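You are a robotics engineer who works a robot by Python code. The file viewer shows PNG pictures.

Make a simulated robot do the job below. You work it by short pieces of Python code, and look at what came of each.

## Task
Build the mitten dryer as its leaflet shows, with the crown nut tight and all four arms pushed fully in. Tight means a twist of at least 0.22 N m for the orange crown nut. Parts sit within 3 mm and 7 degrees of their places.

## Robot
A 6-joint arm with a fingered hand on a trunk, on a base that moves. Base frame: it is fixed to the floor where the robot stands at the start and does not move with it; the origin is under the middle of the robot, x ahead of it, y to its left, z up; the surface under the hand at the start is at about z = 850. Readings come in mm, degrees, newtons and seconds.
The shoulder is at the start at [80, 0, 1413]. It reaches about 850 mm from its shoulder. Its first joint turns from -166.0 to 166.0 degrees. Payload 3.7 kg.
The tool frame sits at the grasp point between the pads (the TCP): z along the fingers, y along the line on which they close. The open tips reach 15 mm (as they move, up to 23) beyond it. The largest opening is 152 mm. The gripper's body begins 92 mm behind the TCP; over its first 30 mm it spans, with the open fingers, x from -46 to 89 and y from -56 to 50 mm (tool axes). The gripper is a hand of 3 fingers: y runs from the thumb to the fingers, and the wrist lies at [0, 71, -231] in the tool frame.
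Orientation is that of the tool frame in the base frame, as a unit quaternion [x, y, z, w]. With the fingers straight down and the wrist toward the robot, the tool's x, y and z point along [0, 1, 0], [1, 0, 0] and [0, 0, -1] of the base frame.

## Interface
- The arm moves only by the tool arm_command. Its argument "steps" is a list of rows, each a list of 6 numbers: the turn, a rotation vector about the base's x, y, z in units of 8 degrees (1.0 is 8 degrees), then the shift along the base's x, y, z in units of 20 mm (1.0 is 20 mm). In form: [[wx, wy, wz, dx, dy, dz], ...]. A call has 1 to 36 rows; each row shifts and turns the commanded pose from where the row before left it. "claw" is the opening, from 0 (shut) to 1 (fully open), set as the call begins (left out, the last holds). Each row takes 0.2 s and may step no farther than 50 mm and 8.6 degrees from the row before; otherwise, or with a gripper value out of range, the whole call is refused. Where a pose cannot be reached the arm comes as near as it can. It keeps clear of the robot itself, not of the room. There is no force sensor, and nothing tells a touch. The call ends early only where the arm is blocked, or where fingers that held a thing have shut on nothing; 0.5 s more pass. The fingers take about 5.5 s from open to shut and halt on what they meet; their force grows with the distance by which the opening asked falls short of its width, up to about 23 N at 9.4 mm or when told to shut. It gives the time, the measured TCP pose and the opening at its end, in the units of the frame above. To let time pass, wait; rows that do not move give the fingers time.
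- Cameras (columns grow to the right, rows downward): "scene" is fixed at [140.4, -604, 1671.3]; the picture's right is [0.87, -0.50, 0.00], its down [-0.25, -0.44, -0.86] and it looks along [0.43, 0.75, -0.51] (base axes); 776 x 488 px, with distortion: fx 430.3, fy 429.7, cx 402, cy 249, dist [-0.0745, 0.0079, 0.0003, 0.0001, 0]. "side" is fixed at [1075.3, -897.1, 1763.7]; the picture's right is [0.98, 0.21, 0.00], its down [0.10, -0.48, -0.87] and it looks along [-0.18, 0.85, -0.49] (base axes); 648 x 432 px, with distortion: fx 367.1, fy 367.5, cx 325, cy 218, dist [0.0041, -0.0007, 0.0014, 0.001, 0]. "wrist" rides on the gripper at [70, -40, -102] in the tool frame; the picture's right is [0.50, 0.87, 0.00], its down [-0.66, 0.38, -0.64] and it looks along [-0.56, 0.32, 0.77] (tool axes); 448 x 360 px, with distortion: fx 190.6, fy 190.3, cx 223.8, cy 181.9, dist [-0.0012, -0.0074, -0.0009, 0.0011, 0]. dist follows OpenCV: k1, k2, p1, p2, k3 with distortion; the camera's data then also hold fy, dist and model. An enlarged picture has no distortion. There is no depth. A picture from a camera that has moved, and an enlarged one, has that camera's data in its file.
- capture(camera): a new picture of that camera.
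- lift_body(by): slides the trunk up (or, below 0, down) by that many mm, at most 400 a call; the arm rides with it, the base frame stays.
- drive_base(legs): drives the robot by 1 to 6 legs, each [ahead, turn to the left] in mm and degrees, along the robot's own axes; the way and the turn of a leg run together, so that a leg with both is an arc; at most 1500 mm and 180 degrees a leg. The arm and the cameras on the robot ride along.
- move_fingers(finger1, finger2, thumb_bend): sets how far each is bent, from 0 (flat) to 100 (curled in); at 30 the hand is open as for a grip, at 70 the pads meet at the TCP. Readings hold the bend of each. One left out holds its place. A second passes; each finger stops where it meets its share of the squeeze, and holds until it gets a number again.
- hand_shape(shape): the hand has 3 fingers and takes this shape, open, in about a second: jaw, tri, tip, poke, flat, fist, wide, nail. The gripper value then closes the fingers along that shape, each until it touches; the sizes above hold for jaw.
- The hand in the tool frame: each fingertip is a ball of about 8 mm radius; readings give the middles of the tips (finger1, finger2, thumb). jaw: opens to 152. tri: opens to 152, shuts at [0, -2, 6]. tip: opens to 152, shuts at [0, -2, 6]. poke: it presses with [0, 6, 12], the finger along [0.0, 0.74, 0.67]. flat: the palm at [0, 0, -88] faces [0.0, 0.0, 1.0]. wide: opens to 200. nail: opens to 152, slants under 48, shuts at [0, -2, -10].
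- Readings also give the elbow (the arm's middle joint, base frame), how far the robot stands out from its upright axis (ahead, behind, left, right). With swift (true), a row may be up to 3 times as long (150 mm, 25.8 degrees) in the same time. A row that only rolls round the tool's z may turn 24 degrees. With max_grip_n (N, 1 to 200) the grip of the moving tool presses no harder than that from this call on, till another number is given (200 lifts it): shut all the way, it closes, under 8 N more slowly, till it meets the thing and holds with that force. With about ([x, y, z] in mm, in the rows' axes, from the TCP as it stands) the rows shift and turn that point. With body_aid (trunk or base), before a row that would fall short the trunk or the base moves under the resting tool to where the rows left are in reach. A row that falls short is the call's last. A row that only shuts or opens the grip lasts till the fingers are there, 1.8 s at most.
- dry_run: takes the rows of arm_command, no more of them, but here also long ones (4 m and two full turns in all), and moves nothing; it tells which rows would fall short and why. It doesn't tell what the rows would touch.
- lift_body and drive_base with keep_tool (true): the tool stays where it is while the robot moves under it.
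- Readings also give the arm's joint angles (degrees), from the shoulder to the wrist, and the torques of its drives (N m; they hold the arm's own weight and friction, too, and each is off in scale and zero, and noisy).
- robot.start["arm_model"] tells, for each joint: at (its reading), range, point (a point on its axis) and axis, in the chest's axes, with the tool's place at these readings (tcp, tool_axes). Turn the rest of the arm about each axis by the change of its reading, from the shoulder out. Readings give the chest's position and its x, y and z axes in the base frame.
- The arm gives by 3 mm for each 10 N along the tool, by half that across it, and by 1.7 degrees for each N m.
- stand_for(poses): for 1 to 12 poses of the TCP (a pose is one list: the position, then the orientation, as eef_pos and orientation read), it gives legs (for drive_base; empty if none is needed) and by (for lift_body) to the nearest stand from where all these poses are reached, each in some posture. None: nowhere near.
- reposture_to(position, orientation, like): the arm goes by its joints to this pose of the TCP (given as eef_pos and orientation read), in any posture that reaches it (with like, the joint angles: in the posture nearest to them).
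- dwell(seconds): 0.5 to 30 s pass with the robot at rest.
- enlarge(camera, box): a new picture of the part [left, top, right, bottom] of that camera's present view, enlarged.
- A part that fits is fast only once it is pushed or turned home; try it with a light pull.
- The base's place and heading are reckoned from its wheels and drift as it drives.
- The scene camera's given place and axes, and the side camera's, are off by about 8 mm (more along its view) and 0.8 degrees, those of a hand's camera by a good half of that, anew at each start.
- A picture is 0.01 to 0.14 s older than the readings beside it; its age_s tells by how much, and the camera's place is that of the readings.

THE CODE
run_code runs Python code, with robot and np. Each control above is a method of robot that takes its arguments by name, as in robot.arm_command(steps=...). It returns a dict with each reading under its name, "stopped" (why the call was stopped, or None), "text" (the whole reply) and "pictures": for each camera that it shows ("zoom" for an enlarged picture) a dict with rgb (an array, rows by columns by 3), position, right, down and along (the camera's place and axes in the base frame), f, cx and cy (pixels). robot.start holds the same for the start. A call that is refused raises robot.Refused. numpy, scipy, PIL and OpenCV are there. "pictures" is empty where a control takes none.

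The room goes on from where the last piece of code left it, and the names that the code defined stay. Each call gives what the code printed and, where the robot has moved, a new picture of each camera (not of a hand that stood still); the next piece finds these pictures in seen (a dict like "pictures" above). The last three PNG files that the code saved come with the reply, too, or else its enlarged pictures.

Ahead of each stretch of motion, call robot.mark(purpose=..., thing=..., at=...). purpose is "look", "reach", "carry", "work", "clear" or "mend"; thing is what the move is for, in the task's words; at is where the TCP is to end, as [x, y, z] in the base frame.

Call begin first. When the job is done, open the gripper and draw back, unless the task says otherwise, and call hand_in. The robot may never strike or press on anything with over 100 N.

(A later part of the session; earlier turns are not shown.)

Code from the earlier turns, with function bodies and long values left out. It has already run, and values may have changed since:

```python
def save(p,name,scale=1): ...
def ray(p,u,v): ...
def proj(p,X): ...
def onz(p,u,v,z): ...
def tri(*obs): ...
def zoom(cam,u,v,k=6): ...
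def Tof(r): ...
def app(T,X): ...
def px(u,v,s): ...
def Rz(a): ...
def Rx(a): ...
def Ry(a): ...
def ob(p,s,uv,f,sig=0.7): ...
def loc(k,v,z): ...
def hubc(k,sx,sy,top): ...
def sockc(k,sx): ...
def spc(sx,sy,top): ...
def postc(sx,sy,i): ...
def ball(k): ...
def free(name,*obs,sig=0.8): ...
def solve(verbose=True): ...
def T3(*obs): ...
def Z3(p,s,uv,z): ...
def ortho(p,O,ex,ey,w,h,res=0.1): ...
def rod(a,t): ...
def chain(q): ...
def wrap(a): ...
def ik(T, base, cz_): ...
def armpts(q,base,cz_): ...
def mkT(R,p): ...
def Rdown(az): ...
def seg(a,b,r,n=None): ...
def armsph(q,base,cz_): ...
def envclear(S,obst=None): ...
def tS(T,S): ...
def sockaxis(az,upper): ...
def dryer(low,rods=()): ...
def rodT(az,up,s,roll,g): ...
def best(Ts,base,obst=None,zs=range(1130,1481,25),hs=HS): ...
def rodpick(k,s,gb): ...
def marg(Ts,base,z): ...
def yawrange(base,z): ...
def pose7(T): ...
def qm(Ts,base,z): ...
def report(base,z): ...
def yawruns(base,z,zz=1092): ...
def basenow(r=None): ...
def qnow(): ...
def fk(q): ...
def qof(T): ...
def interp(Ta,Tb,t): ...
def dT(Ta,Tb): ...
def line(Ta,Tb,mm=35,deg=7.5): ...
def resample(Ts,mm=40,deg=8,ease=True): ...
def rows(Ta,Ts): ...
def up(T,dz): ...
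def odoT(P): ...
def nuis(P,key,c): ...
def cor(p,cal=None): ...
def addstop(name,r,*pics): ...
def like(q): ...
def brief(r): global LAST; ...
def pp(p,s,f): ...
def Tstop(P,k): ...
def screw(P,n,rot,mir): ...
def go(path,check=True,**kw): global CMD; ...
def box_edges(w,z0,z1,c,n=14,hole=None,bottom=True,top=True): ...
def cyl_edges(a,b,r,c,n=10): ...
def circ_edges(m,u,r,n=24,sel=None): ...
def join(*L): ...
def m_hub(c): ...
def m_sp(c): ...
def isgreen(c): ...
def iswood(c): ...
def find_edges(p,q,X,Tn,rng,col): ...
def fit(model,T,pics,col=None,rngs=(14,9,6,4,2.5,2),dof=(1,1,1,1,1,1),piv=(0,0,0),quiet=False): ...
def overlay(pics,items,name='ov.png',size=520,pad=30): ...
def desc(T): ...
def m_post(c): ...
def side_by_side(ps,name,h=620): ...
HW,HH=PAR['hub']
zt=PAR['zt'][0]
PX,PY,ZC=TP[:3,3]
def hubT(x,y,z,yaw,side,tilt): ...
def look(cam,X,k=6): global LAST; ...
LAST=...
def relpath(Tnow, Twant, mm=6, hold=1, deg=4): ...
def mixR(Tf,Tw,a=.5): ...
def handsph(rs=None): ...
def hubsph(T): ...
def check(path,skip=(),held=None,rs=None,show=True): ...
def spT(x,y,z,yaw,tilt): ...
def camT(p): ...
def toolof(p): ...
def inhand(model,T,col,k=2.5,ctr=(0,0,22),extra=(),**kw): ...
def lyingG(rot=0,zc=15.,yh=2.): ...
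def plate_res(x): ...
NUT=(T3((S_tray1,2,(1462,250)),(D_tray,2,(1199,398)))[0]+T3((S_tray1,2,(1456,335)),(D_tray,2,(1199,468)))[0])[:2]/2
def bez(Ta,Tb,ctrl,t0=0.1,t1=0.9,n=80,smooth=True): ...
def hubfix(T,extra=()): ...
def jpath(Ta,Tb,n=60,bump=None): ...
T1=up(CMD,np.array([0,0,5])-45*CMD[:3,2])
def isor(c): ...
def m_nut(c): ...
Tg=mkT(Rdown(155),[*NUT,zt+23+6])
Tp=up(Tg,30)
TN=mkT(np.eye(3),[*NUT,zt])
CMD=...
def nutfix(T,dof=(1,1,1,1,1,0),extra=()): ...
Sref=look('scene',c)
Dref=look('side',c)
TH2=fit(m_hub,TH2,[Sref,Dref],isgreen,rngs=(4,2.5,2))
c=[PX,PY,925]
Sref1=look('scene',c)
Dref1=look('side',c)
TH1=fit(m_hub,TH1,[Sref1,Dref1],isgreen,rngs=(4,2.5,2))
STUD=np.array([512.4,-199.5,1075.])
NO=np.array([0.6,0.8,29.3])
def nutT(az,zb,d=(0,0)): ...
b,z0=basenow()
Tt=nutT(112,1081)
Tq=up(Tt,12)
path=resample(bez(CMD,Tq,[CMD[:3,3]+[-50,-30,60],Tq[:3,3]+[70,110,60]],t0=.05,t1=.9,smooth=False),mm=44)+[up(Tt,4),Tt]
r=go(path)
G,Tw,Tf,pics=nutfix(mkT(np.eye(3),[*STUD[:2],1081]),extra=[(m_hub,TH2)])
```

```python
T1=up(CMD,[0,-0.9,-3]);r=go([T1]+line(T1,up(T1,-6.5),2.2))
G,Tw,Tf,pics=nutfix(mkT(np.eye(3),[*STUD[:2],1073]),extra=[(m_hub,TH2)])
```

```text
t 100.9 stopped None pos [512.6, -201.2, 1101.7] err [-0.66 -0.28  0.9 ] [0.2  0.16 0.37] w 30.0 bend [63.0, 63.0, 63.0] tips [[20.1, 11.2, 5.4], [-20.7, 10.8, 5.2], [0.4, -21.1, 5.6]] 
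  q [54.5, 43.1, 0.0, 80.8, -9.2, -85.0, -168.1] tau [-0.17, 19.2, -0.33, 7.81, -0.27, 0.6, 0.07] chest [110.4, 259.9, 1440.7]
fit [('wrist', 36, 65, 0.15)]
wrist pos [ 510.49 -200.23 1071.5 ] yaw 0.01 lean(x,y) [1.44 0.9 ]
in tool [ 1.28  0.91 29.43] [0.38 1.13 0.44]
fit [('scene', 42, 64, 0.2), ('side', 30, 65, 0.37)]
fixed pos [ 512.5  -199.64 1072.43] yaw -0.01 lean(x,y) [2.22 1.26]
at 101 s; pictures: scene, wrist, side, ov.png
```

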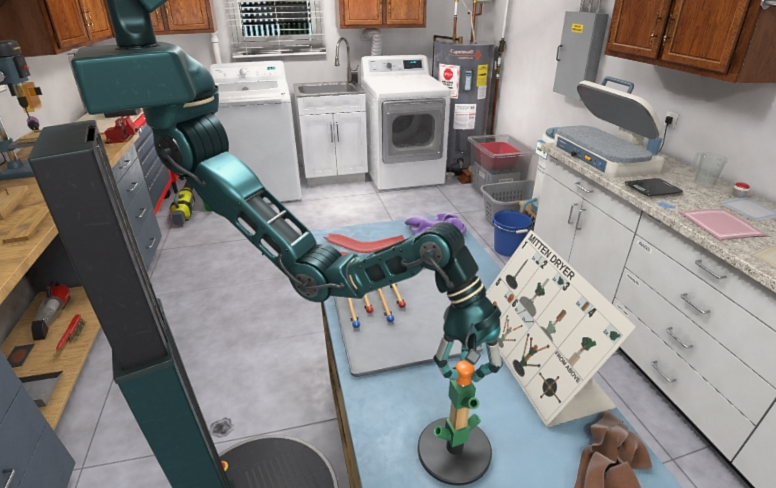

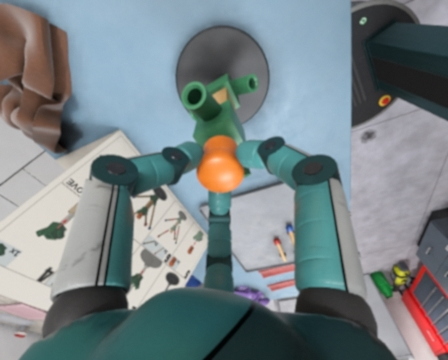

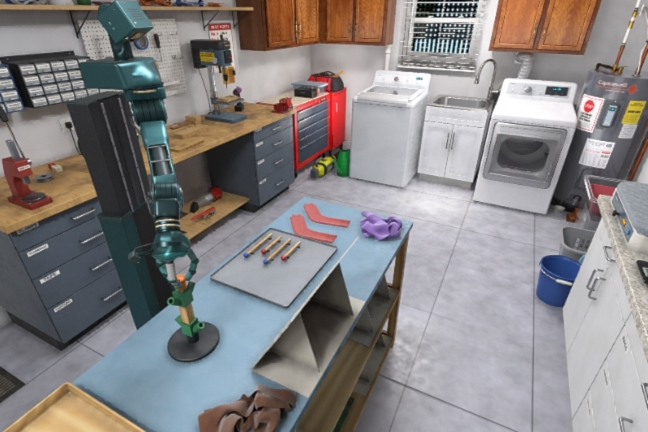

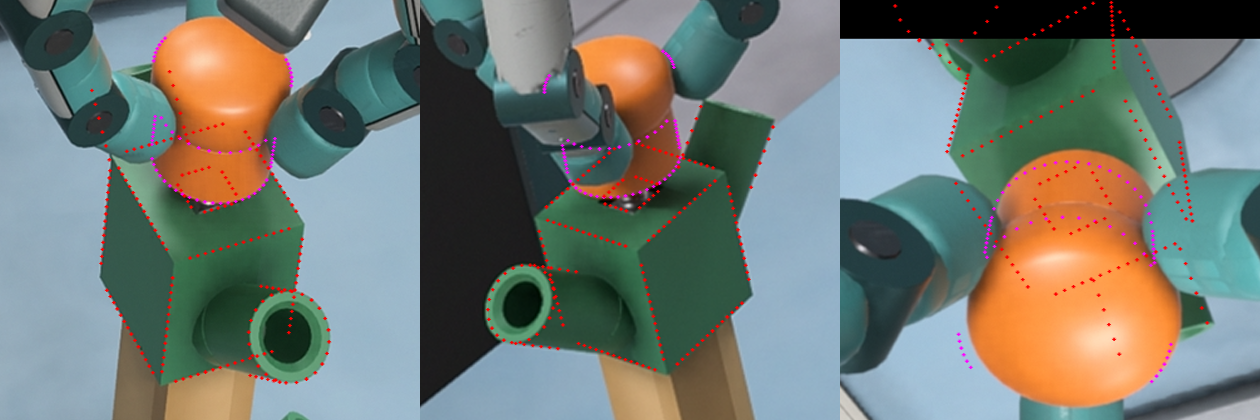

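```python
r=go(line(CMD,up(CMD,-6),2))
G,Tw,Tf,pics=nutfix(mkT(np.eye(3),[*STUD[:2],1068]),extra=[(m_hub,TH2)])
```

```text
t 102.0 stopped None pos [514.9, -201.6, 1095.4] err [ 1.64 -0.68  0.6 ] [ 0.13 -0.09  0.37] w 30.0 bend [63.0, 63.0, 63.0] tips [[20.1, 11.2, 5.4], [-20.7, 10.8, 5.2], [-0.5, -21.2, 5.3]] 
  q [54.5, 42.7, 0.0, 80.1, -9.2, -83.8, -167.9] tau [0.77, 18.86, -0.32, 7.67, -0.01, 0.41, 0.11] chest [109.9, 260.4, 1440.7]
fit [('wrist', 37, 65, 0.09)]
wrist pos [ 510.49 -201.01 1067.54] yaw -0.02 lean(x,y) [1.02 1.65]
in tool [ 1.4   0.74 29.09] [0.52 1.35 0.11]
fit [('scene', 42, 63, 0.05), ('side', 29, 65, 0.3)]
fixed pos [ 512.36 -199.95 1065.98] yaw -0.03 lean(x,y) [1.55 1.84]
at 102 s; pictures: scene, wrist, side, ov.png
```

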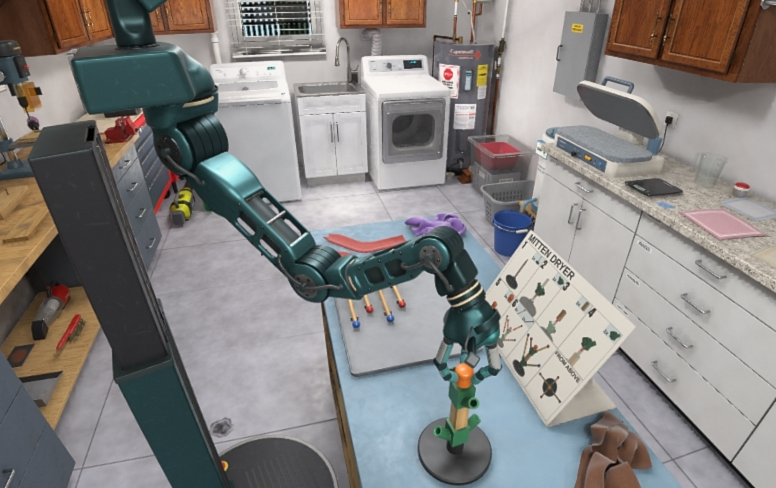

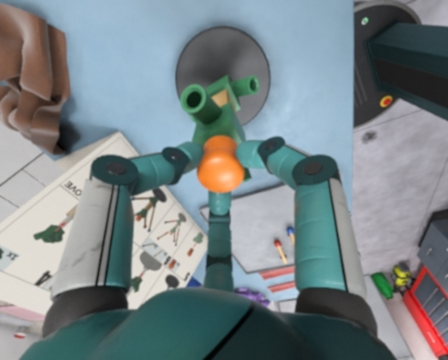

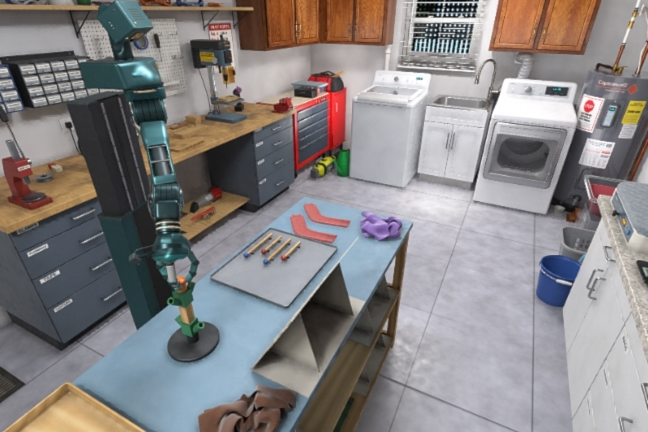

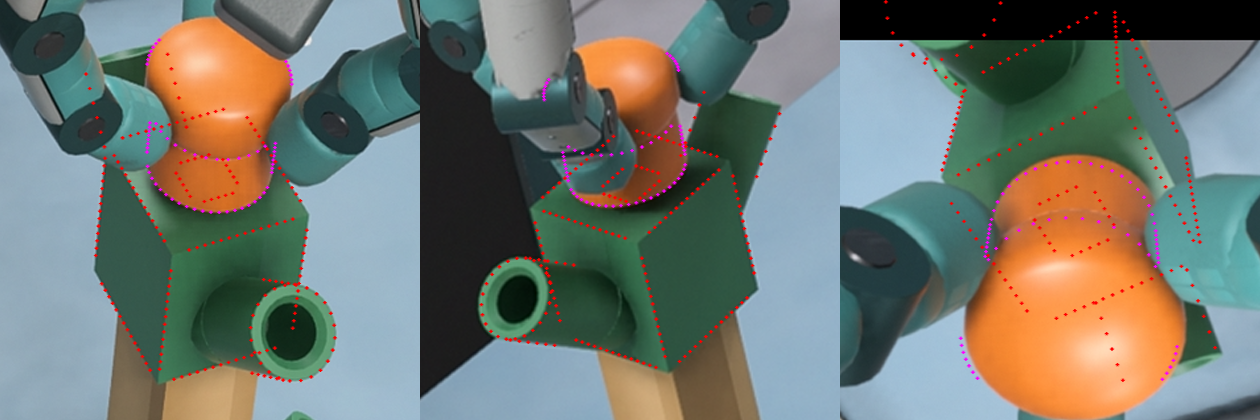

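```python
robot.mark(purpose='work',thing='orange crown nut',at=[float(x) for x in CMD[:3,3]-[0,0,4]])
r=go(line(CMD,up(CMD,-2.6),1.3))
def nutz(show=False):
    c=[*STUD[:2],1066];pics=[look('scene',c),look('side',c)]
    H=fit(m_hub,TH2,pics,isgreen,rngs=(9,6,4,2.5,2),quiet=True)
    T=fit(m_nut,mkT(np.eye(3),app(H,[0,0,48])),pics,isor,dof=(1,1,1,0,0,0),rngs=(9,6,4,2.5,2),quiet=True)
    print('nut',T[:3,3],'gap',round(T[2,3]-H[2,3]-HH,2),'| hub',desc(H))
    if show: overlay(pics,[(m_nut,T),(m_hub,H)],size=480,pad=10)
    return T,H
nutz()
def azof(T): return np.degrees(np.arctan2(T[1,1],T[0,1]))
def turn(da,dz=0,step=12,piv=(0.4,0.6,6)):
    n=int(np.ceil(abs(da)/step));c=app(CMD,piv);out=[]
    for i in range(1,n+1):
        R=rod(-CMD[:3,2],da*i/n);out.append(up(mkT(R,c-R@c)@CMD,dz*i/n))
    return out
pth=turn(-94,-0.7,8.55);print([round(qof(T)[1]) for T in pth])
r=go(pth);_=nutz(True)
```

```text
t 102.5 stopped None pos [514.9, -201.5, 1095.1] err [ 1.64 -0.58  2.9 ] [ 0.13 -0.09  0.26] w 30.8 bend [63.0, 63.0, 62.0] tips [[20.1, 11.2, 5.4], [-20.7, 10.8, 5.2], [-0.5, -21.2, 5.3]] 
  q [54.5, 42.6, 0.0, 80.3, -9.2, -83.8, -167.9] tau [-1.22, 16.51, -0.75, 5.61, 0.22, 0.31, 0.08] chest [110.8, 260.4, 1440.8]
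nut [ 512.64 -199.59 1066.  ] gap 4.61 | hub pos [ 512.17 -199.88 1015.87] yaw 79.57 lean(x,y) [0.11 0.13]
[13, 21, 27, 24, 21, 18, 15, 12, 9, 6, 5]
t 105.1 stopped None pos [512.9, -200.2, 1095.2] err [0.69 0.88 3.7 ] [-0.23 -0.12  0.14] w 31.4 bend [63.0, 63.0, 62.0] tips [[20.1, 11.2, 5.4], [-20.7, 10.8, 5.2], [-0.5, -21.2, 5.3]] 
  q [49.7, 64.2, 0.0, 33.8, -39.3, -110.8, -76.7] tau [0.63, 20.21, -0.25, 6.08, -0.04, 0.24, 0.2] chest [110.9, 260.8, 1440.7]
nut [ 512.52 -199.89 1065.91] gap 4.53 | hub pos [ 512.16 -199.89 1015.85] yaw 79.56 lean(x,y) [0.15 0.16]
at 105 s; pictures: scene, wrist, side, ov.png
```

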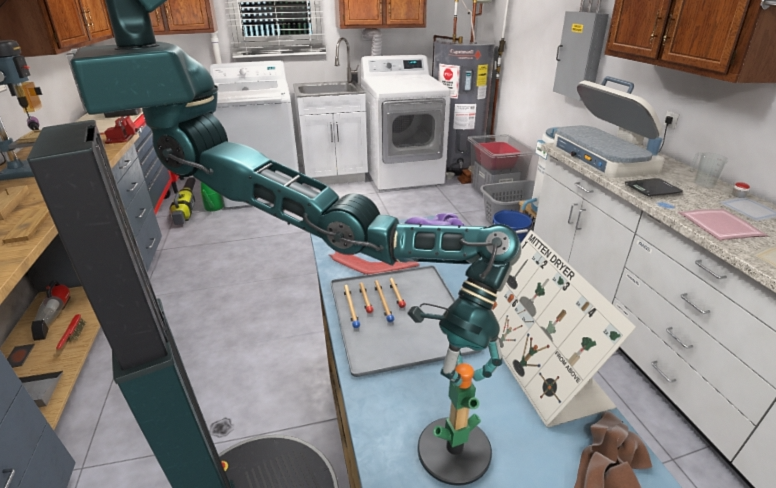

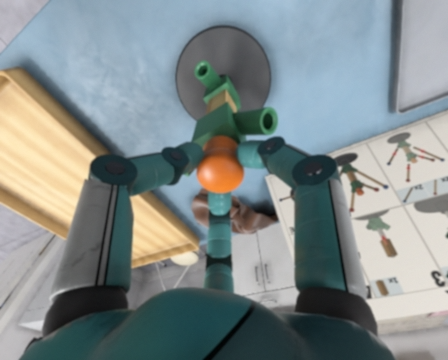

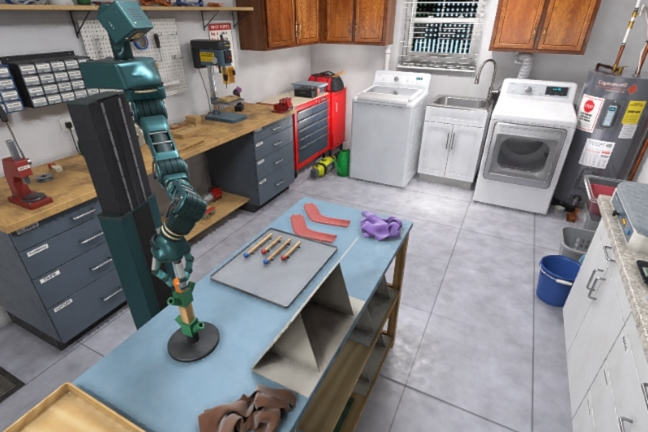

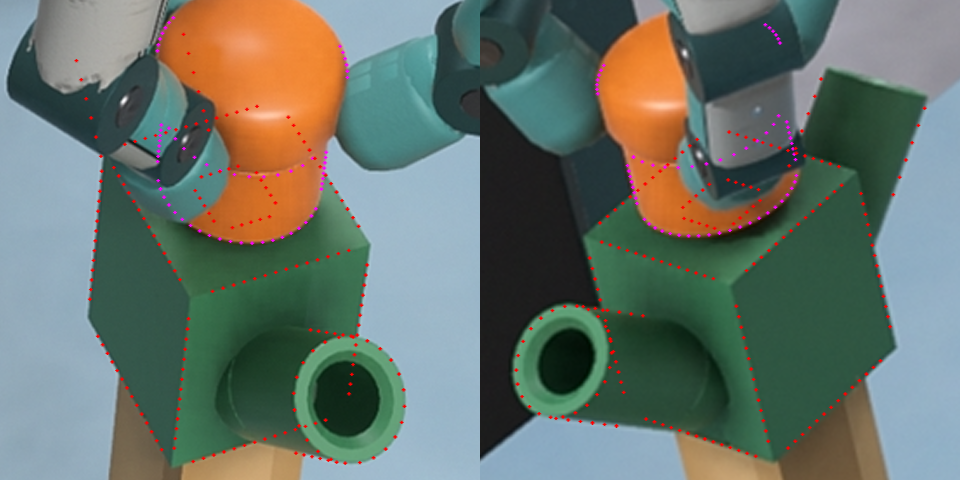

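```python
def stroke(press=2.5,lift=2.5,ang=94,step=15.7,grip=None):
    go([up(CMD,lift)],claw=0.275)
    go(turn(ang,0,23.6,(0,0,0)))
    go([CMD],claw=0.0,**({'max_grip_n':grip} if grip else {}))
    global _c
    T=up(CMD,-press);n=int(np.ceil(ang/step));pth=[T]+[T@mkT(Rz(ang*i/n),[0,0,0]) for i in range(1,n+1)]
    return go(pth)
def brief(r):
    global LAST
    LAST=r;w,d=dT(CMD,Tof(r))
    print('t',r['time_s'],r['stopped'] or '','pos',r['eef_pos'],'err',d.round(1),w.round(2),'w',r['width'],'tau',r['joint torques'])
r=go([up(CMD,3.2),up(CMD,3.2)],claw=0.275)
r=go(turn(94,0,23.6,(0,0,0)));_=nutz()
r=go([CMD],claw=0.0)
T=up(CMD,-2.3);r=go([T]+[T@mkT(Rz(94*i/6),[0,0,0]) for i in range(1,7)]);_=nutz(True)
```

```text
t 105.9  pos [513.4, -199.8, 1095.8] err [1.2 1.3 1.1] [-0.13 -0.19  0.14] w 36.0 tau [0.45, 22.95, -0.86, 6.72, -0.53, -0.13, 0.09]
t 107.2  pos [511.4, -202.5, 1095.9] err [-0.8 -1.4  1.2] [ 0.02 -0.11  0.15] w 43.6 tau [1.04, 19.53, -0.76, 6.52, -0.06, 0.42, 0.14]
nut [ 512.66 -199.62 1065.71] gap 4.3 | hub pos [ 512.17 -199.89 1015.88] yaw 79.46 lean(x,y) [0.11 0.11]
t 108.5  pos [511.4, -202.4, 1095.5] err [-0.8 -1.3  0.8] [ 0.13 -0.09  0.01] w 30.8 tau [0.39, 19.8, -1.15, 7.39, -0.07, 0.65, 0.06]
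t 110.3  pos [511.9, -198.0, 1094.1] err [-0.3  3.1  1.7] [-0.29 -0.21  0.14] w 31.3 tau [1.48, 22.12, -0.68, 5.85, -0.51, 0.7, 0.43]
nut [ 512.51 -199.91 1065.62] gap 4.23 | hub pos [ 512.15 -199.9  1015.86] yaw 79.55 lean(x,y) [0.16 0.16]
at 110 s; pictures: scene, wrist, side, ov.png
```

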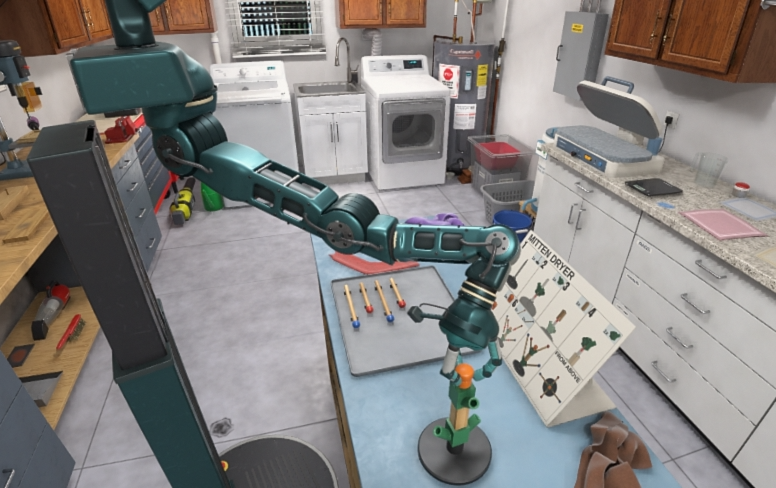

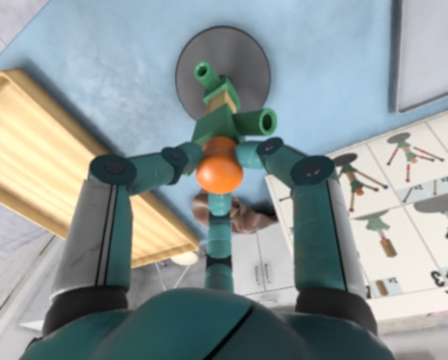

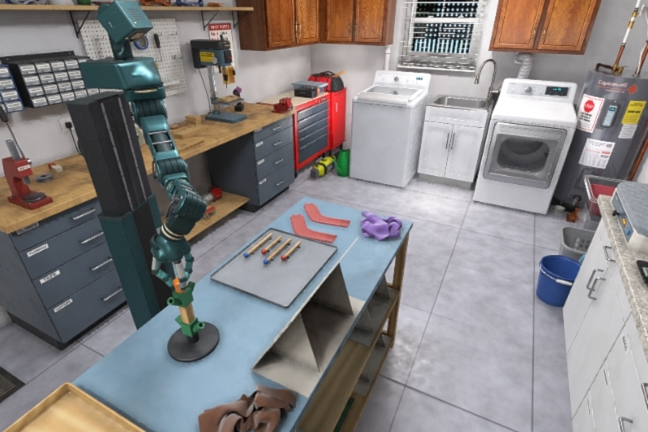

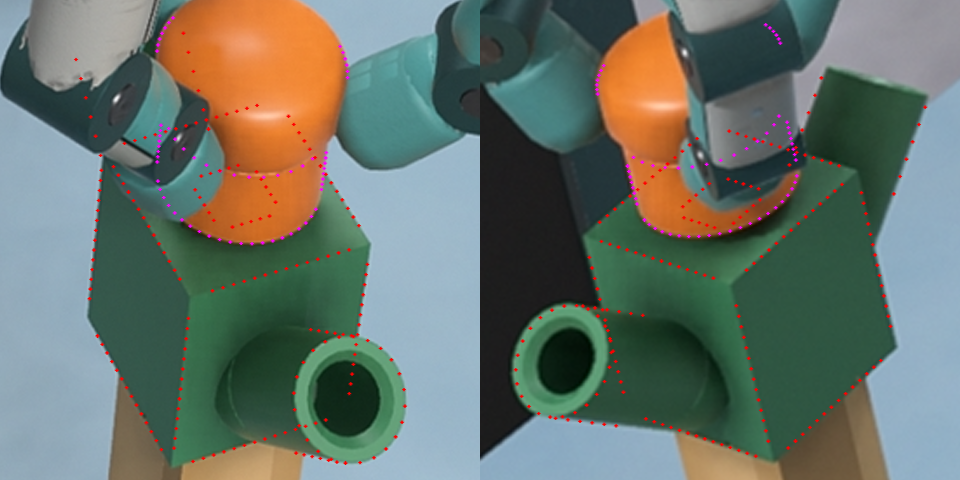

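```python
import io,contextlib
def stroke(lift=0.3,press=0.6,ang=94,n=6,shift=(0,0),grip=None,quiet=True):
    with contextlib.redirect_stdout(io.StringIO()) if quiet else contextlib.nullcontext():
        a=go([up(CMD,[shift[0],shift[1],lift])]*2,claw=0.275)
        b_=go(turn(ang,0,23.6,(0,0,0)))
        c=go([CMD],claw=0.0,**({'max_grip_n':grip} if grip else {}))
    assert not(a['stopped'] or b_['stopped'] or c['stopped']) and 27<c['width']<36,(a['stopped'],b_['stopped'],c['stopped'],c['width'])
    T=up(CMD,-press);return go([T]+[T@mkT(Rz(ang*i/n),[0,0,0]) for i in range(1,n+1)])
r=stroke(lift=2.0,shift=(0.2,0.8));T,H=nutz()
for i in range(6):
    r=stroke();T,H=nutz(i==5)
    if T[2,3]-H[2,3]-HH<0.7 or np.linalg.norm(dT(H,TH2)[0])>2 or r['stopped']: break
```

```text
t 115.9  pos [512.7, -199.8, 1093.8] err [ 0.3  0.5 -0. ] [ 0.03 -0.16 -0.18] w 31.0 tau [1.65, 23.31, -0.24, 6.92, -0.9, 0.05, 0.04]
nut [ 512.56 -199.87 1065.27] gap 3.88 | hub pos [ 512.16 -199.9  1015.86] yaw 79.53 lean(x,y) [0.15 0.15]
t 121.9  pos [512.0, -200.1, 1094.1] err [-0.4  0.2  0.6] [-0.09  0.07 -0.34] w 31.5 tau [0.1, 23.51, -0.54, 7.67, -0.28, 0.1, 0.18]
nut [ 512.55 -199.87 1064.97] gap 3.59 | hub pos [ 512.17 -199.9  1015.85] yaw 79.55 lean(x,y) [0.14 0.16]
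t 127.8  pos [513.4, -199.7, 1094.4] err [1.  0.6 1.2] [-0.05  0.32 -0.75] w 29.3 tau [1.56, 20.54, -0.4, 7.19, -1.45, -0.23, -0.01]
nut [ 512.55 -199.86 1064.58] gap 3.18 | hub pos [ 512.15 -199.88 1015.86] yaw 79.53 lean(x,y) [0.15 0.12]
t 133.8  pos [512.1, -200.0, 1093.8] err [-0.3  0.3  0.9] [-0.25  0.04 -0.02] w 29.0 tau [0.44, 23.45, -0.61, 7.37, -0.39, -0.01, 0.08]
nut [ 512.55 -199.91 1064.38] gap 2.98 | hub pos [ 512.14 -199.91 1015.87] yaw 79.55 lean(x,y) [0.17 0.15]
t 139.3  pos [511.7, -200.2, 1093.1] err [-0.7  0.1  0.5] [-0.29 -0.21 -0.27] w 29.8 tau [0.67, 22.22, -0.61, 6.98, -0.3, -0.06, 0.07]
nut [ 512.55 -199.89 1064.01] gap 2.65 | hub pos [ 512.17 -199.87 1015.84] yaw 79.52 lean(x,y) [0.15 0.12]
t 144.9  pos [513.8, -200.3, 1091.6] err [ 1.4 -0.  -0.7] [-0.09  0.07 -0.43] w 29.5 tau [0.91, 22.3, -1.18, 6.84, -0.41, -0.03, 0.03]
nut [ 512.49 -199.93 1063.79] gap 2.4 | hub pos [ 512.15 -199.88 1015.86] yaw 79.55 lean(x,y) [0.16 0.13]
t 151.0  pos [512.9, -200.3, 1093.2] err [ 0.5 -0.   1.2] [ 0.    0.   -0.18] w 29.5 tau [0.22, 23.25, -0.85, 7.65, -0.67, -0.02, 0.16]
nut [ 512.57 -199.86 1063.34] gap 1.94 | hub pos [ 512.15 -199.89 1015.87] yaw 79.48 lean(x,y) [0.17 0.12]
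at 151 s; pictures: scene, wrist, side, ov.png
```

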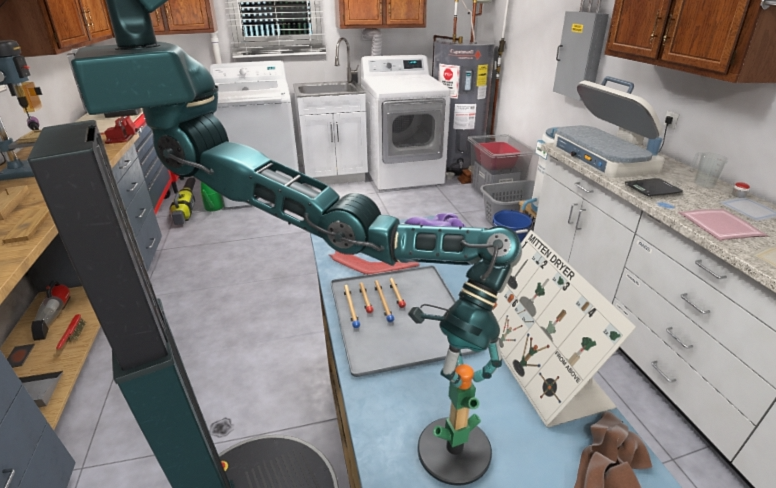

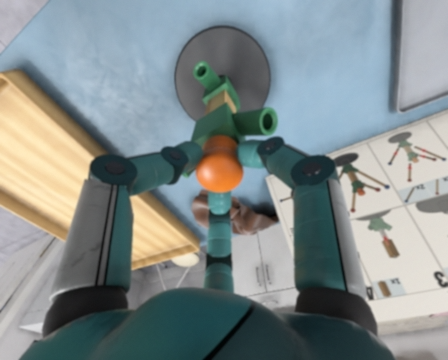

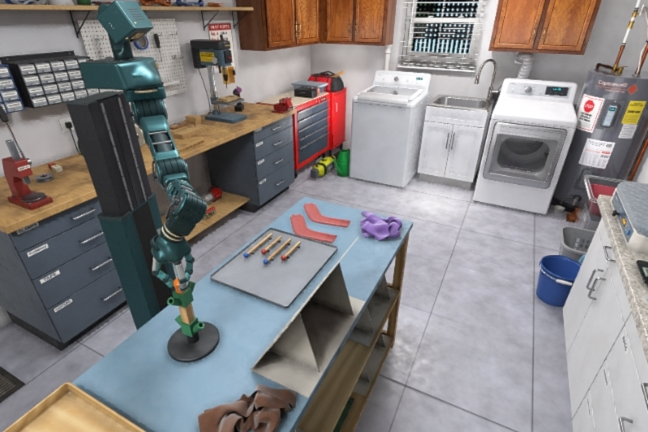

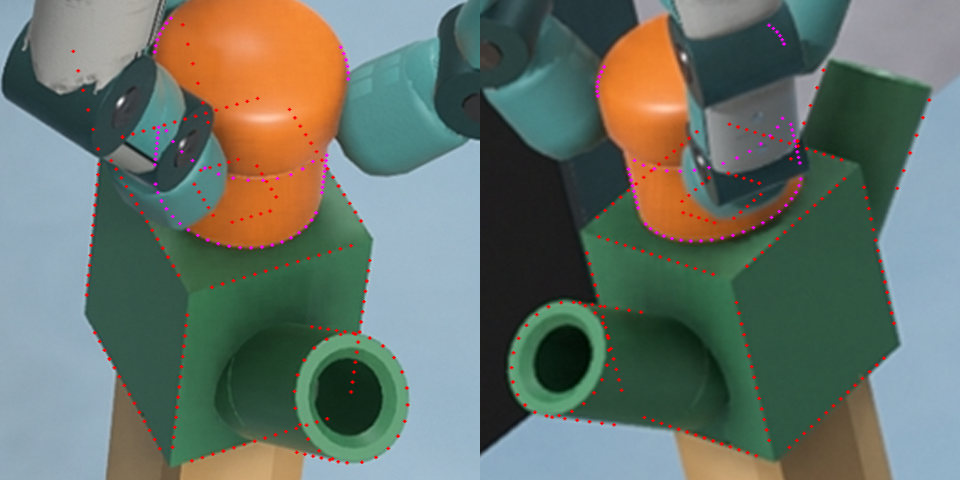

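```python
for i in range(2):
    r=stroke();T,H=nutz()
def regrip(ang=94,grip=None,lift=0.3):
    with contextlib.redirect_stdout(io.StringIO()):
        a=go([up(CMD,lift)]*2,claw=0.275);b_=go(turn(ang,0,23.6,(0,0,0)))
        c=go([CMD],claw=0.0,**({'max_grip_n':grip} if grip else {}))
    print('regrip',c['width'],c['joint torques'],c['fingertips'])
def twist(a,n=2,dz=0.):
    pth=[CMD@mkT(Rz(a*i/n),[0,0,0]) for i in range(1,n+1)]
    r=go(pth);print('    tips',r['fingertips']);return r
def yawof(H): return np.degrees(np.arctan2(H[1,0],H[0,0]))
seated=False
for s_ in range(3):
    regrip(lift=-0.3)
    for j in range(4):
        twist(23.5);T,H=nutz()
        if abs(yawof(H)-79.5)>0.8: seated=True;break
    if seated: break
_=nutz(True);print(azof(CMD))
```

```text
t 156.9  pos [512.9, -199.6, 1091.6] err [ 0.5  0.7 -0.1] [-0.37  0.27 -0.59] w 30.1 tau [2.56, 23.65, -0.77, 6.89, -1.36, -0.03, 0.23]
nut [ 512.54 -199.89 1063.07] gap 1.69 | hub pos [ 512.16 -199.9  1015.84] yaw 79.51 lean(x,y) [0.16 0.14]
t 163.0  pos [512.6, -199.3, 1091.0] err [ 0.2  1.  -0.4] [-0.03  0.16 -0.18] w 32.1 tau [1.25, 24.86, -0.49, 7.44, -0.79, 0.69, 0.33]
nut [ 512.56 -199.87 1062.7 ] gap 1.32 | hub pos [ 512.17 -199.89 1015.85] yaw 79.53 lean(x,y) [0.15 0.12]
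regrip 29.6 [0.19, 19.72, -0.47, 7.32, -0.01, 0.41, 0.06] [[20.8, 10.6, 6.1], [-19.8, 10.9, 4.5], [-0.1, -22.3, 5.9]]
t 168.2  pos [513.5, -201.0, 1091.3] err [ 1.1 -0.7  0.2] [ 0.11 -0.23 -0.33] w 29.5 tau [0.8, 21.84, -0.99, 7.98, -0.52, 0.62, 0.06]
    tips [[20.8, 10.6, 6.1], [-19.8, 10.9, 4.5], [-0.1, -22.3, 5.9]]
nut [ 512.58 -199.66 1062.48] gap 1.06 | hub pos [ 512.14 -199.88 1015.89] yaw 79.58 lean(x,y) [0.14 0.09]
t 169.1  pos [513.4, -200.8, 1091.3] err [ 1.  -0.5  0.2] [-0.05 -0.22 -0.29] w 29.2 tau [-0.78, 22.05, -0.85, 7.72, -0.3, 0.16, 0.18]
    tips [[20.8, 10.6, 6.1], [-19.3, 11.0, 4.7], [-0.1, -22.3, 5.9]]
nut [ 512.56 -199.74 1062.44] gap 1.03 | hub pos [ 512.13 -199.85 1015.87] yaw 79.50 lean(x,y) [0.22 0.06]
t 170.0  pos [513.6, -201.1, 1090.8] err [ 1.2 -0.8 -0.3] [-0.09 -0.21 -0.27] w 28.8 tau [-0.76, 23.44, -1.2, 7.55, -0.37, 0.04, 0.04]
    tips [[19.1, 11.0, 6.3], [-19.3, 11.0, 4.7], [-0.1, -22.3, 5.9]]
nut [ 512.56 -199.9  1062.52] gap 1.09 | hub pos [ 512.16 -199.87 1015.89] yaw 79.43 lean(x,y) [0.19 0.05]
t 171.0  pos [513.5, -201.0, 1090.9] err [ 1.1 -0.7 -0.2] [-0.16 -0.03 -0.27] w 28.8 tau [0.76, 24.79, -0.42, 7.49, -0.47, -0.15, 0.04]
    tips [[20.2, 11.3, 6.2], [-19.9, 11.0, 5.1], [-0.1, -22.3, 5.9]]
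nut [ 512.56 -199.91 1062.44] gap 1.06 | hub pos [ 512.16 -199.89 1015.85] yaw 79.50 lean(x,y) [0.16 0.14]
regrip 30.5 [0.51, 18.94, -0.83, 7.54, -0.24, 0.47, 0.04] [[20.0, 11.4, 5.1], [-19.9, 12.9, 5.6], [-0.6, -22.4, 6.2]]
t 175.9  pos [513.5, -201.1, 1090.5] err [ 1.1 -0.8 -0.3] [-0.23 -0.11 -0.33] w 30.5 tau [1.5, 19.95, -0.44, 7.18, -0.67, 0.17, -0.11]
    tips [[18.6, 11.2, 4.3], [-19.9, 12.9, 5.6], [-0.6, -22.4, 6.2]]
nut [ 512.57 -199.65 1062.14] gap 0.73 | hub pos [ 512.16 -199.86 1015.87] yaw 79.57 lean(x,y) [0.12 0.08]
t 176.8  pos [513.3, -201.1, 1090.5] err [ 0.9 -0.8 -0.3] [ 0.09 -0.14 -0.29] w 30.4 tau [1.09, 20.78, -1.0, 6.86, -1.28, -0.18, -0.09]
    tips [[18.6, 11.2, 4.3], [-19.9, 12.9, 5.6], [-0.6, -22.4, 6.2]]
nut [ 512.56 -199.69 1062.11] gap 0.74 | hub pos [ 512.15 -199.86 1015.84] yaw 79.53 lean(x,y) [0.2  0.09]
t 177.7  pos [513.2, -201.0, 1090.5] err [ 0.8 -0.7 -0.3] [-0.09 -0.21 -0.17] w 30.0 tau [1.06, 22.28, -0.76, 6.65, -1.03, -0.19, -0.03]
    tips [[20.4, 11.0, 4.8], [-19.9, 12.9, 5.6], [-0.6, -22.4, 6.2]]
nut [ 512.56 -199.92 1062.18] gap 0.75 | hub pos [ 512.15 -199.89 1015.89] yaw 79.41 lean(x,y) [0.2  0.08]
t 178.6  pos [513.3, -200.8, 1090.6] err [ 0.9 -0.5 -0.2] [-0.16 -0.03 -0.02] w 29.5 tau [1.14, 23.53, -0.8, 7.1, -0.72, -0.13, 0.12]
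    tips [[20.1, 11.6, 6.0], [-19.9, 12.9, 5.6], [-0.6, -22.4, 6.2]]
nut [ 512.56 -199.9  1062.11] gap 0.71 | hub pos [ 512.16 -199.9  1015.86] yaw 79.50 lean(x,y) [0.15 0.12]
regrip 28.5 [0.32, 19.47, -0.34, 7.75, -0.24, 0.51, 0.01] [[19.8, 11.0, 6.6], [-20.1, 11.9, 6.5], [-0.3, -21.9, 5.7]]
t 183.5  pos [511.9, -201.0, 1090.5] err [-0.5 -0.7 -0. ] [-0.23 -0.11 -0.56] w 28.1 tau [0.81, 20.94, 0.05, 7.74, -0.66, 0.44, 0.07]
    tips [[19.8, 11.0, 6.6], [-20.1, 11.9, 6.5], [-0.3, -21.9, 5.7]]
nut [ 512.51 -199.76 1062.01] gap 0.6 | hub pos [ 512.15 -199.88 1015.87] yaw 79.56 lean(x,y) [0.12 0.08]
t 184.4  pos [511.8, -200.8, 1090.6] err [-0.6 -0.5  0.1] [ 0.    0.   -0.41] w 27.7 tau [0.12, 22.12, -0.6, 8.54, -0.71, 0.48, 0.11]
    tips [[19.8, 11.0, 6.6], [-20.1, 11.9, 6.5], [-0.3, -21.9, 5.7]]
nut [ 512.51 -199.8  1061.87] gap 0.48 | hub pos [ 512.14 -199.87 1015.86] yaw 79.53 lean(x,y) [0.22 0.1 ]
t 185.3  pos [512.2, -199.5, 1089.9] err [-0.2  0.8 -0.6] [-0.05 -0.1  -0.27] w 27.7 tau [0.41, 23.92, -0.32, 7.39, -0.93, 0.29, 0.14]
    tips [[19.8, 11.0, 6.6], [-20.1, 11.9, 6.5], [-0.3, -21.9, 5.7]]
nut [ 512.57 -199.93 1061.93] gap 0.51 | hub pos [ 512.13 -199.89 1015.89] yaw 79.42 lean(x,y) [0.22 0.08]
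t 186.2  pos [512.2, -199.3, 1089.5] err [-0.2  1.  -1. ] [-0.16 -0.03 -0.18] w 27.9 tau [1.37, 24.42, -1.02, 7.72, -0.76, 0.18, 0.08]
    tips [[20.2, 11.1, 5.2], [-19.8, 10.7, 6.4], [-0.5, -20.6, 6.1]]
nut [ 512.51 -199.93 1061.86] gap 0.47 | hub pos [ 512.16 -199.9  1015.86] yaw 79.52 lean(x,y) [0.17 0.12]
nut [ 512.52 -199.93 1061.87] gap 0.47 | hub pos [ 512.15 -199.9  1015.87] yaw 79.50 lean(x,y) [0.2  0.11]
18.000000000000057
at 186 s; pictures: scene, wrist, side, ov.png
```

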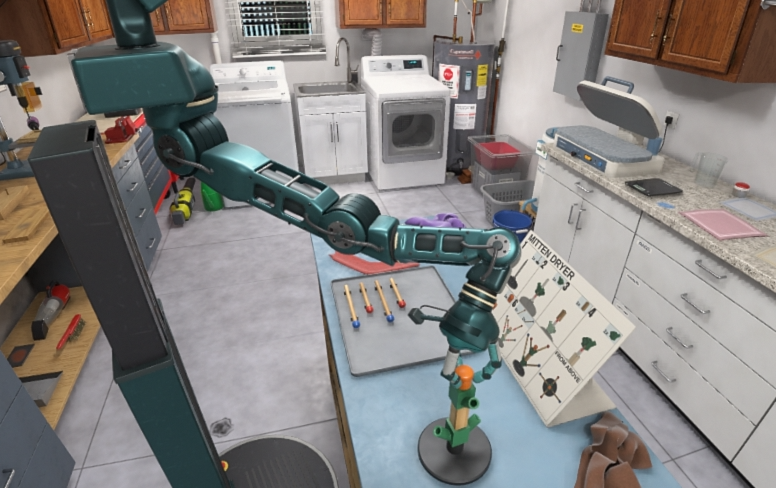

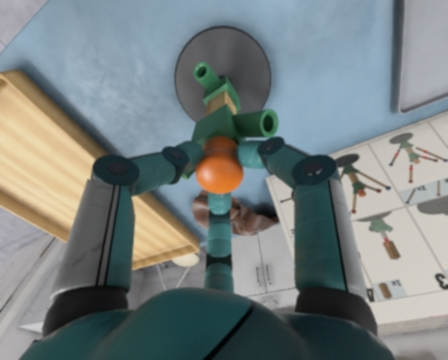

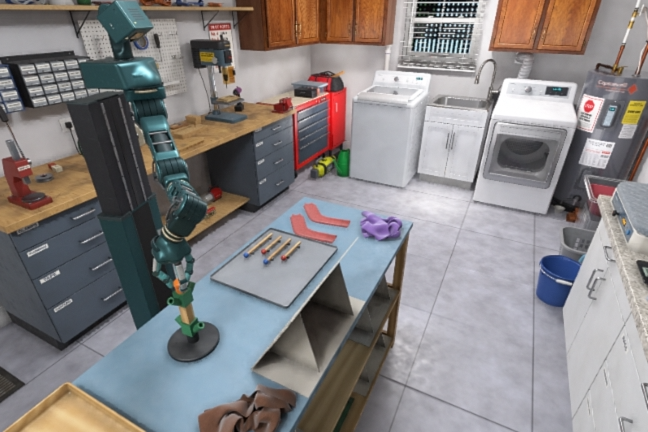

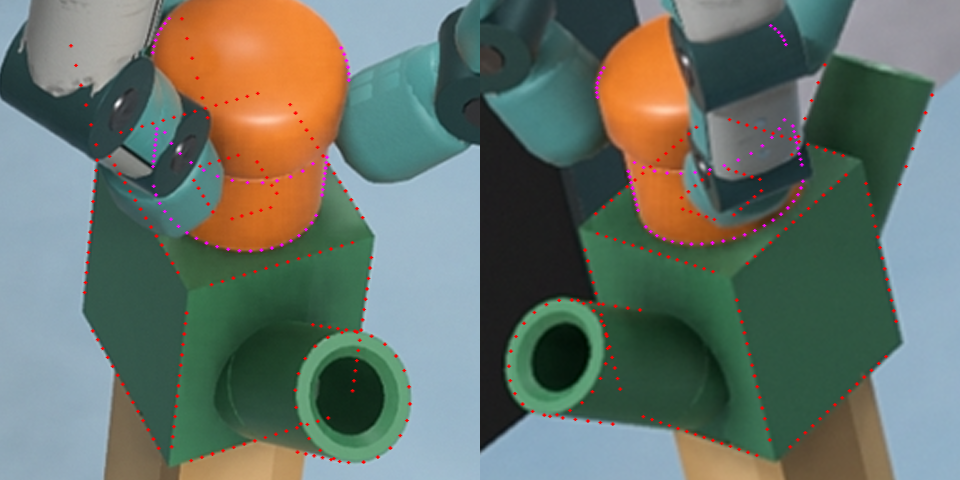

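```python
seated=False
for s_ in range(2):
    regrip(lift=-0.2,grip=20)
    for j in range(3):
        r=twist(31.33,3);T,H=nutz()
        if abs(yawof(H)-79.5)>0.8 or r['stopped']: seated=True;break
    if seated: break
_=nutz(True);print(azof(CMD))
```

```text
regrip 29.5 [0.17, 20.43, -0.72, 8.66, -0.04, 0.77, 0.09] [[19.2, 11.0, 5.9], [-18.9, 10.8, 4.5], [-0.1, -22.5, 5.6]]
t 191.3  pos [511.9, -200.3, 1088.9] err [-0.5 -0.  -1.4] [ 0.1  -0.24 -0.43] w 29.5 tau [1.19, 24.14, -0.76, 8.75, -1.0, 1.08, 0.05]
    tips [[19.2, 11.0, 5.9], [-18.9, 10.8, 4.5], [-0.1, -22.5, 5.6]]
nut [ 512.51 -199.82 1061.69] gap 0.28 | hub pos [ 512.15 -199.86 1015.88] yaw 79.53 lean(x,y) [0.13 0.05]
t 192.4  pos [512.0, -200.3, 1088.7] err [-0.4 -0.  -1.6] [ 0.25  0.03 -0.2 ] w 28.7 tau [2.18, 25.1, -0.77, 8.73, -1.72, 0.34, 0.05]
    tips [[19.2, 11.0, 5.9], [-18.9, 10.8, 4.5], [-0.1, -22.5, 5.6]]
nut [ 512.52 -199.85 1061.49] gap 0.07 | hub pos [ 512.16 -199.85 1015.89] yaw 79.44 lean(x,y) [0.18 0.03]
t 193.5  pos [512.3, -200.3, 1088.5] err [-0.1 -0.  -1.8] [ 0.13  0.19 -0.03] w 28.6 tau [0.58, 27.51, -0.98, 7.92, -1.03, 0.15, 0.24]
    tips [[19.2, 11.0, 5.9], [-18.9, 10.8, 4.5], [-0.1, -22.5, 5.6]]
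nut [ 512.55 -199.98 1061.56] gap 0.15 | hub pos [ 512.15 -199.9  1015.88] yaw 79.52 lean(x,y) [0.18 0.12]
regrip 31.4 [0.56, 19.13, -0.64, 6.96, -0.08, 0.38, 0.03] [[19.0, 11.3, 5.7], [-19.3, 10.9, 5.3], [-0.6, -21.4, 6.7]]
t 198.7  pos [512.3, -200.0, 1089.1] err [-0.1  0.3 -1. ] [ 0.01  0.11 -0.2 ] w 30.6 tau [0.56, 19.42, -0.99, 6.67, -0.59, 0.45, 0.04]
    tips [[19.0, 11.3, 5.7], [-19.3, 10.9, 5.3], [-0.6, -21.4, 6.7]]
nut [ 512.56 -199.77 1061.26] gap -0.05 | hub pos [ 512.31 -199.82 1015.78] yaw 78.45 lean(x,y) [0.1  0.12]
nut [ 512.55 -199.79 1061.27] gap -0.06 | hub pos [ 512.3 -199.8 1015.8] yaw 78.48 lean(x,y) [0.1 0.1]
80.68000000000009
at 199 s; pictures: scene, wrist, side, ov.png
```

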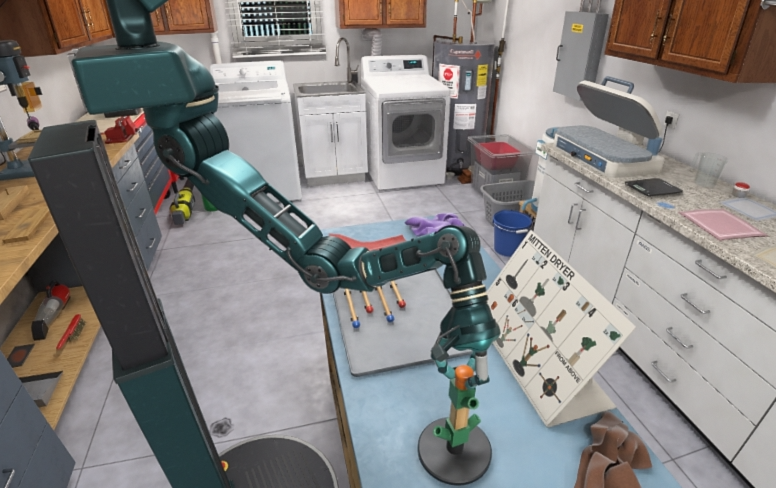

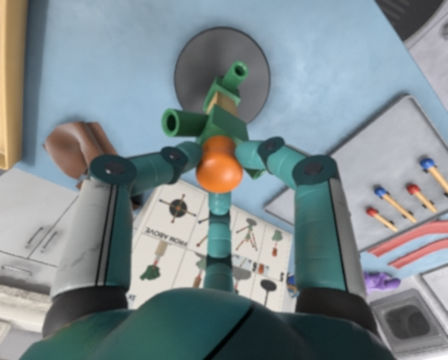

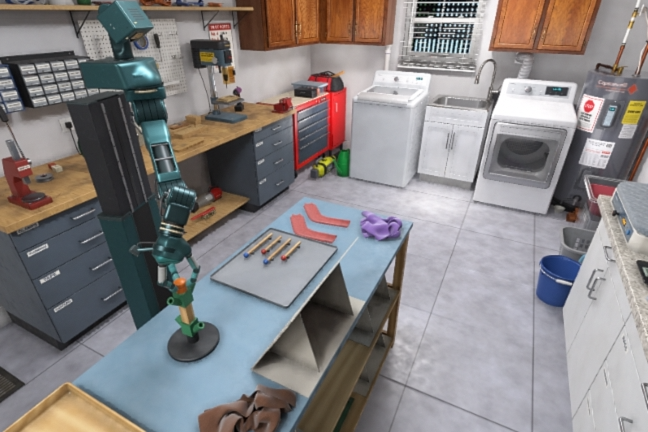

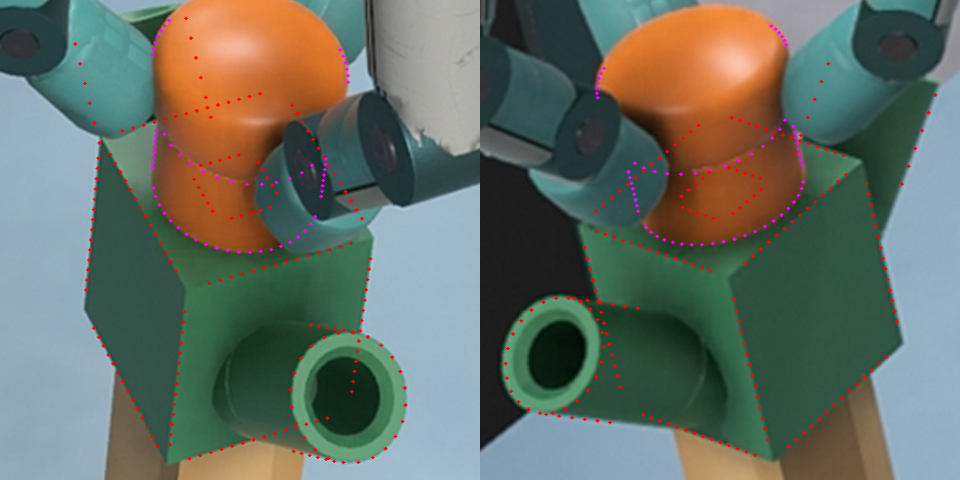

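```python
def lowhub():
    c=[PX,PY,925];pics=[look('scene',c),look('side',c)]
    H=fit(m_hub,TH1,pics,isgreen,rngs=(9,6,4,2.5,2),quiet=True);print('    low',desc(H));return H
lowhub()
for j in range(5):
    T=up(CMD,-2.0 if j==0 else 0)
    r=go([T@mkT(Rz(6),[0,0,0]),T@mkT(Rz(12.4),[0,0,0])]);print('    tips',r['fingertips']);Tn,H=nutz();L=lowhub()
    if abs(yawof(L)+9.6)>3 or r['stopped']: break
_=nutz(True);print(azof(CMD))
```

```text
low pos [ 512.21 -199.61  900.16] yaw -9.79 lean(x,y) [0.14 0.19]
t 199.5  pos [512.1, -200.0, 1088.6] err [-0.3  0.3  0.5] [-0.23  0.04 -0.18] w 30.6 tau [1.01, 18.53, -0.65, 6.1, -0.76, 0.35, 0.11]
    tips [[19.0, 11.3, 5.7], [-19.3, 10.9, 5.3], [0.4, -21.4, 5.6]]
nut [ 512.56 -199.76 1061.18] gap -0.1 | hub pos [ 512.28 -199.79 1015.75] yaw 78.22 lean(x,y) [0.18 0.12]
    low pos [ 512.19 -199.58  900.14] yaw -9.87 lean(x,y) [0.17 0.17]
t 200.4  pos [512.0, -199.9, 1088.7] err [-0.4  0.4  0.6] [-0.07 -0.22 -0.21] w 31.0 tau [0.94, 18.88, -1.24, 6.75, -0.58, 0.14, 0.15]
    tips [[19.0, 11.3, 5.7], [-19.3, 10.9, 5.3], [-0.5, -21.7, 4.9]]
nut [ 512.5  -199.73 1061.12] gap -0.18 | hub pos [ 512.31 -199.81 1015.76] yaw 78.03 lean(x,y) [0.21 0.13]
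    low pos [ 512.21 -199.58  900.13] yaw -9.98 lean(x,y) [0.16 0.2 ]
t 201.3  pos [512.1, -199.8, 1088.7] err [-0.3  0.5  0.6] [0.05 0.11 0.  ] w 30.9 tau [0.53, 18.58, -1.17, 6.32, -0.43, -0.09, -0.01]
    tips [[19.0, 11.3, 5.7], [-19.3, 10.9, 5.3], [-0.5, -21.7, 4.9]]
nut [ 512.55 -199.88 1061.16] gap -0.09 | hub pos [ 512.56 -199.8  1015.72] yaw 77.51 lean(x,y) [-0.02  0.12]
    low pos [ 512.23 -199.58  900.12] yaw -10.04 lean(x,y) [0.14 0.19]
t 202.2  pos [512.0, -199.6, 1088.6] err [-0.4  0.7  0.5] [-0.2   0.11 -0.26] w 30.9 tau [1.23, 20.04, -1.11, 5.17, -0.4, -0.22, 0.1]
    tips [[19.0, 11.3, 5.7], [-19.3, 10.9, 5.3], [-0.5, -21.7, 4.9]]
nut [ 512.57 -199.91 1061.2 ] gap -0.02 | hub pos [ 512.37 -199.75 1015.69] yaw 77.58 lean(x,y) [0.18 0.09]
    low pos [ 512.21 -199.58  900.13] yaw -10.09 lean(x,y) [0.17 0.21]
t 203.1  pos [512.1, -201.5, 1090.1] err [-0.3 -1.2  2. ] [ 0.03 -0.16 -0.04] w 30.6 tau [0.3, 20.12, -0.87, 5.27, -0.36, -0.32, 0.13]
    tips [[19.0, 11.3, 5.7], [-19.3, 10.9, 5.3], [-0.5, -21.7, 4.9]]
nut [ 512.57 -199.96 1061.23] gap 0.09 | hub pos [ 512.65 -199.75 1015.61] yaw 76.82 lean(x,y) [-0.09  0.16]
    low pos [ 512.24 -199.56  900.1 ] yaw -10.29 lean(x,y) [0.14 0.22]
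nut [ 512.58 -199.95 1061.22] gap 0.05 | hub pos [ 512.48 -199.74 1015.64] yaw 77.00 lean(x,y) [0.09 0.13]
18.6800000000001
at 203 s; pictures: scene, wrist, side, ov.png
```

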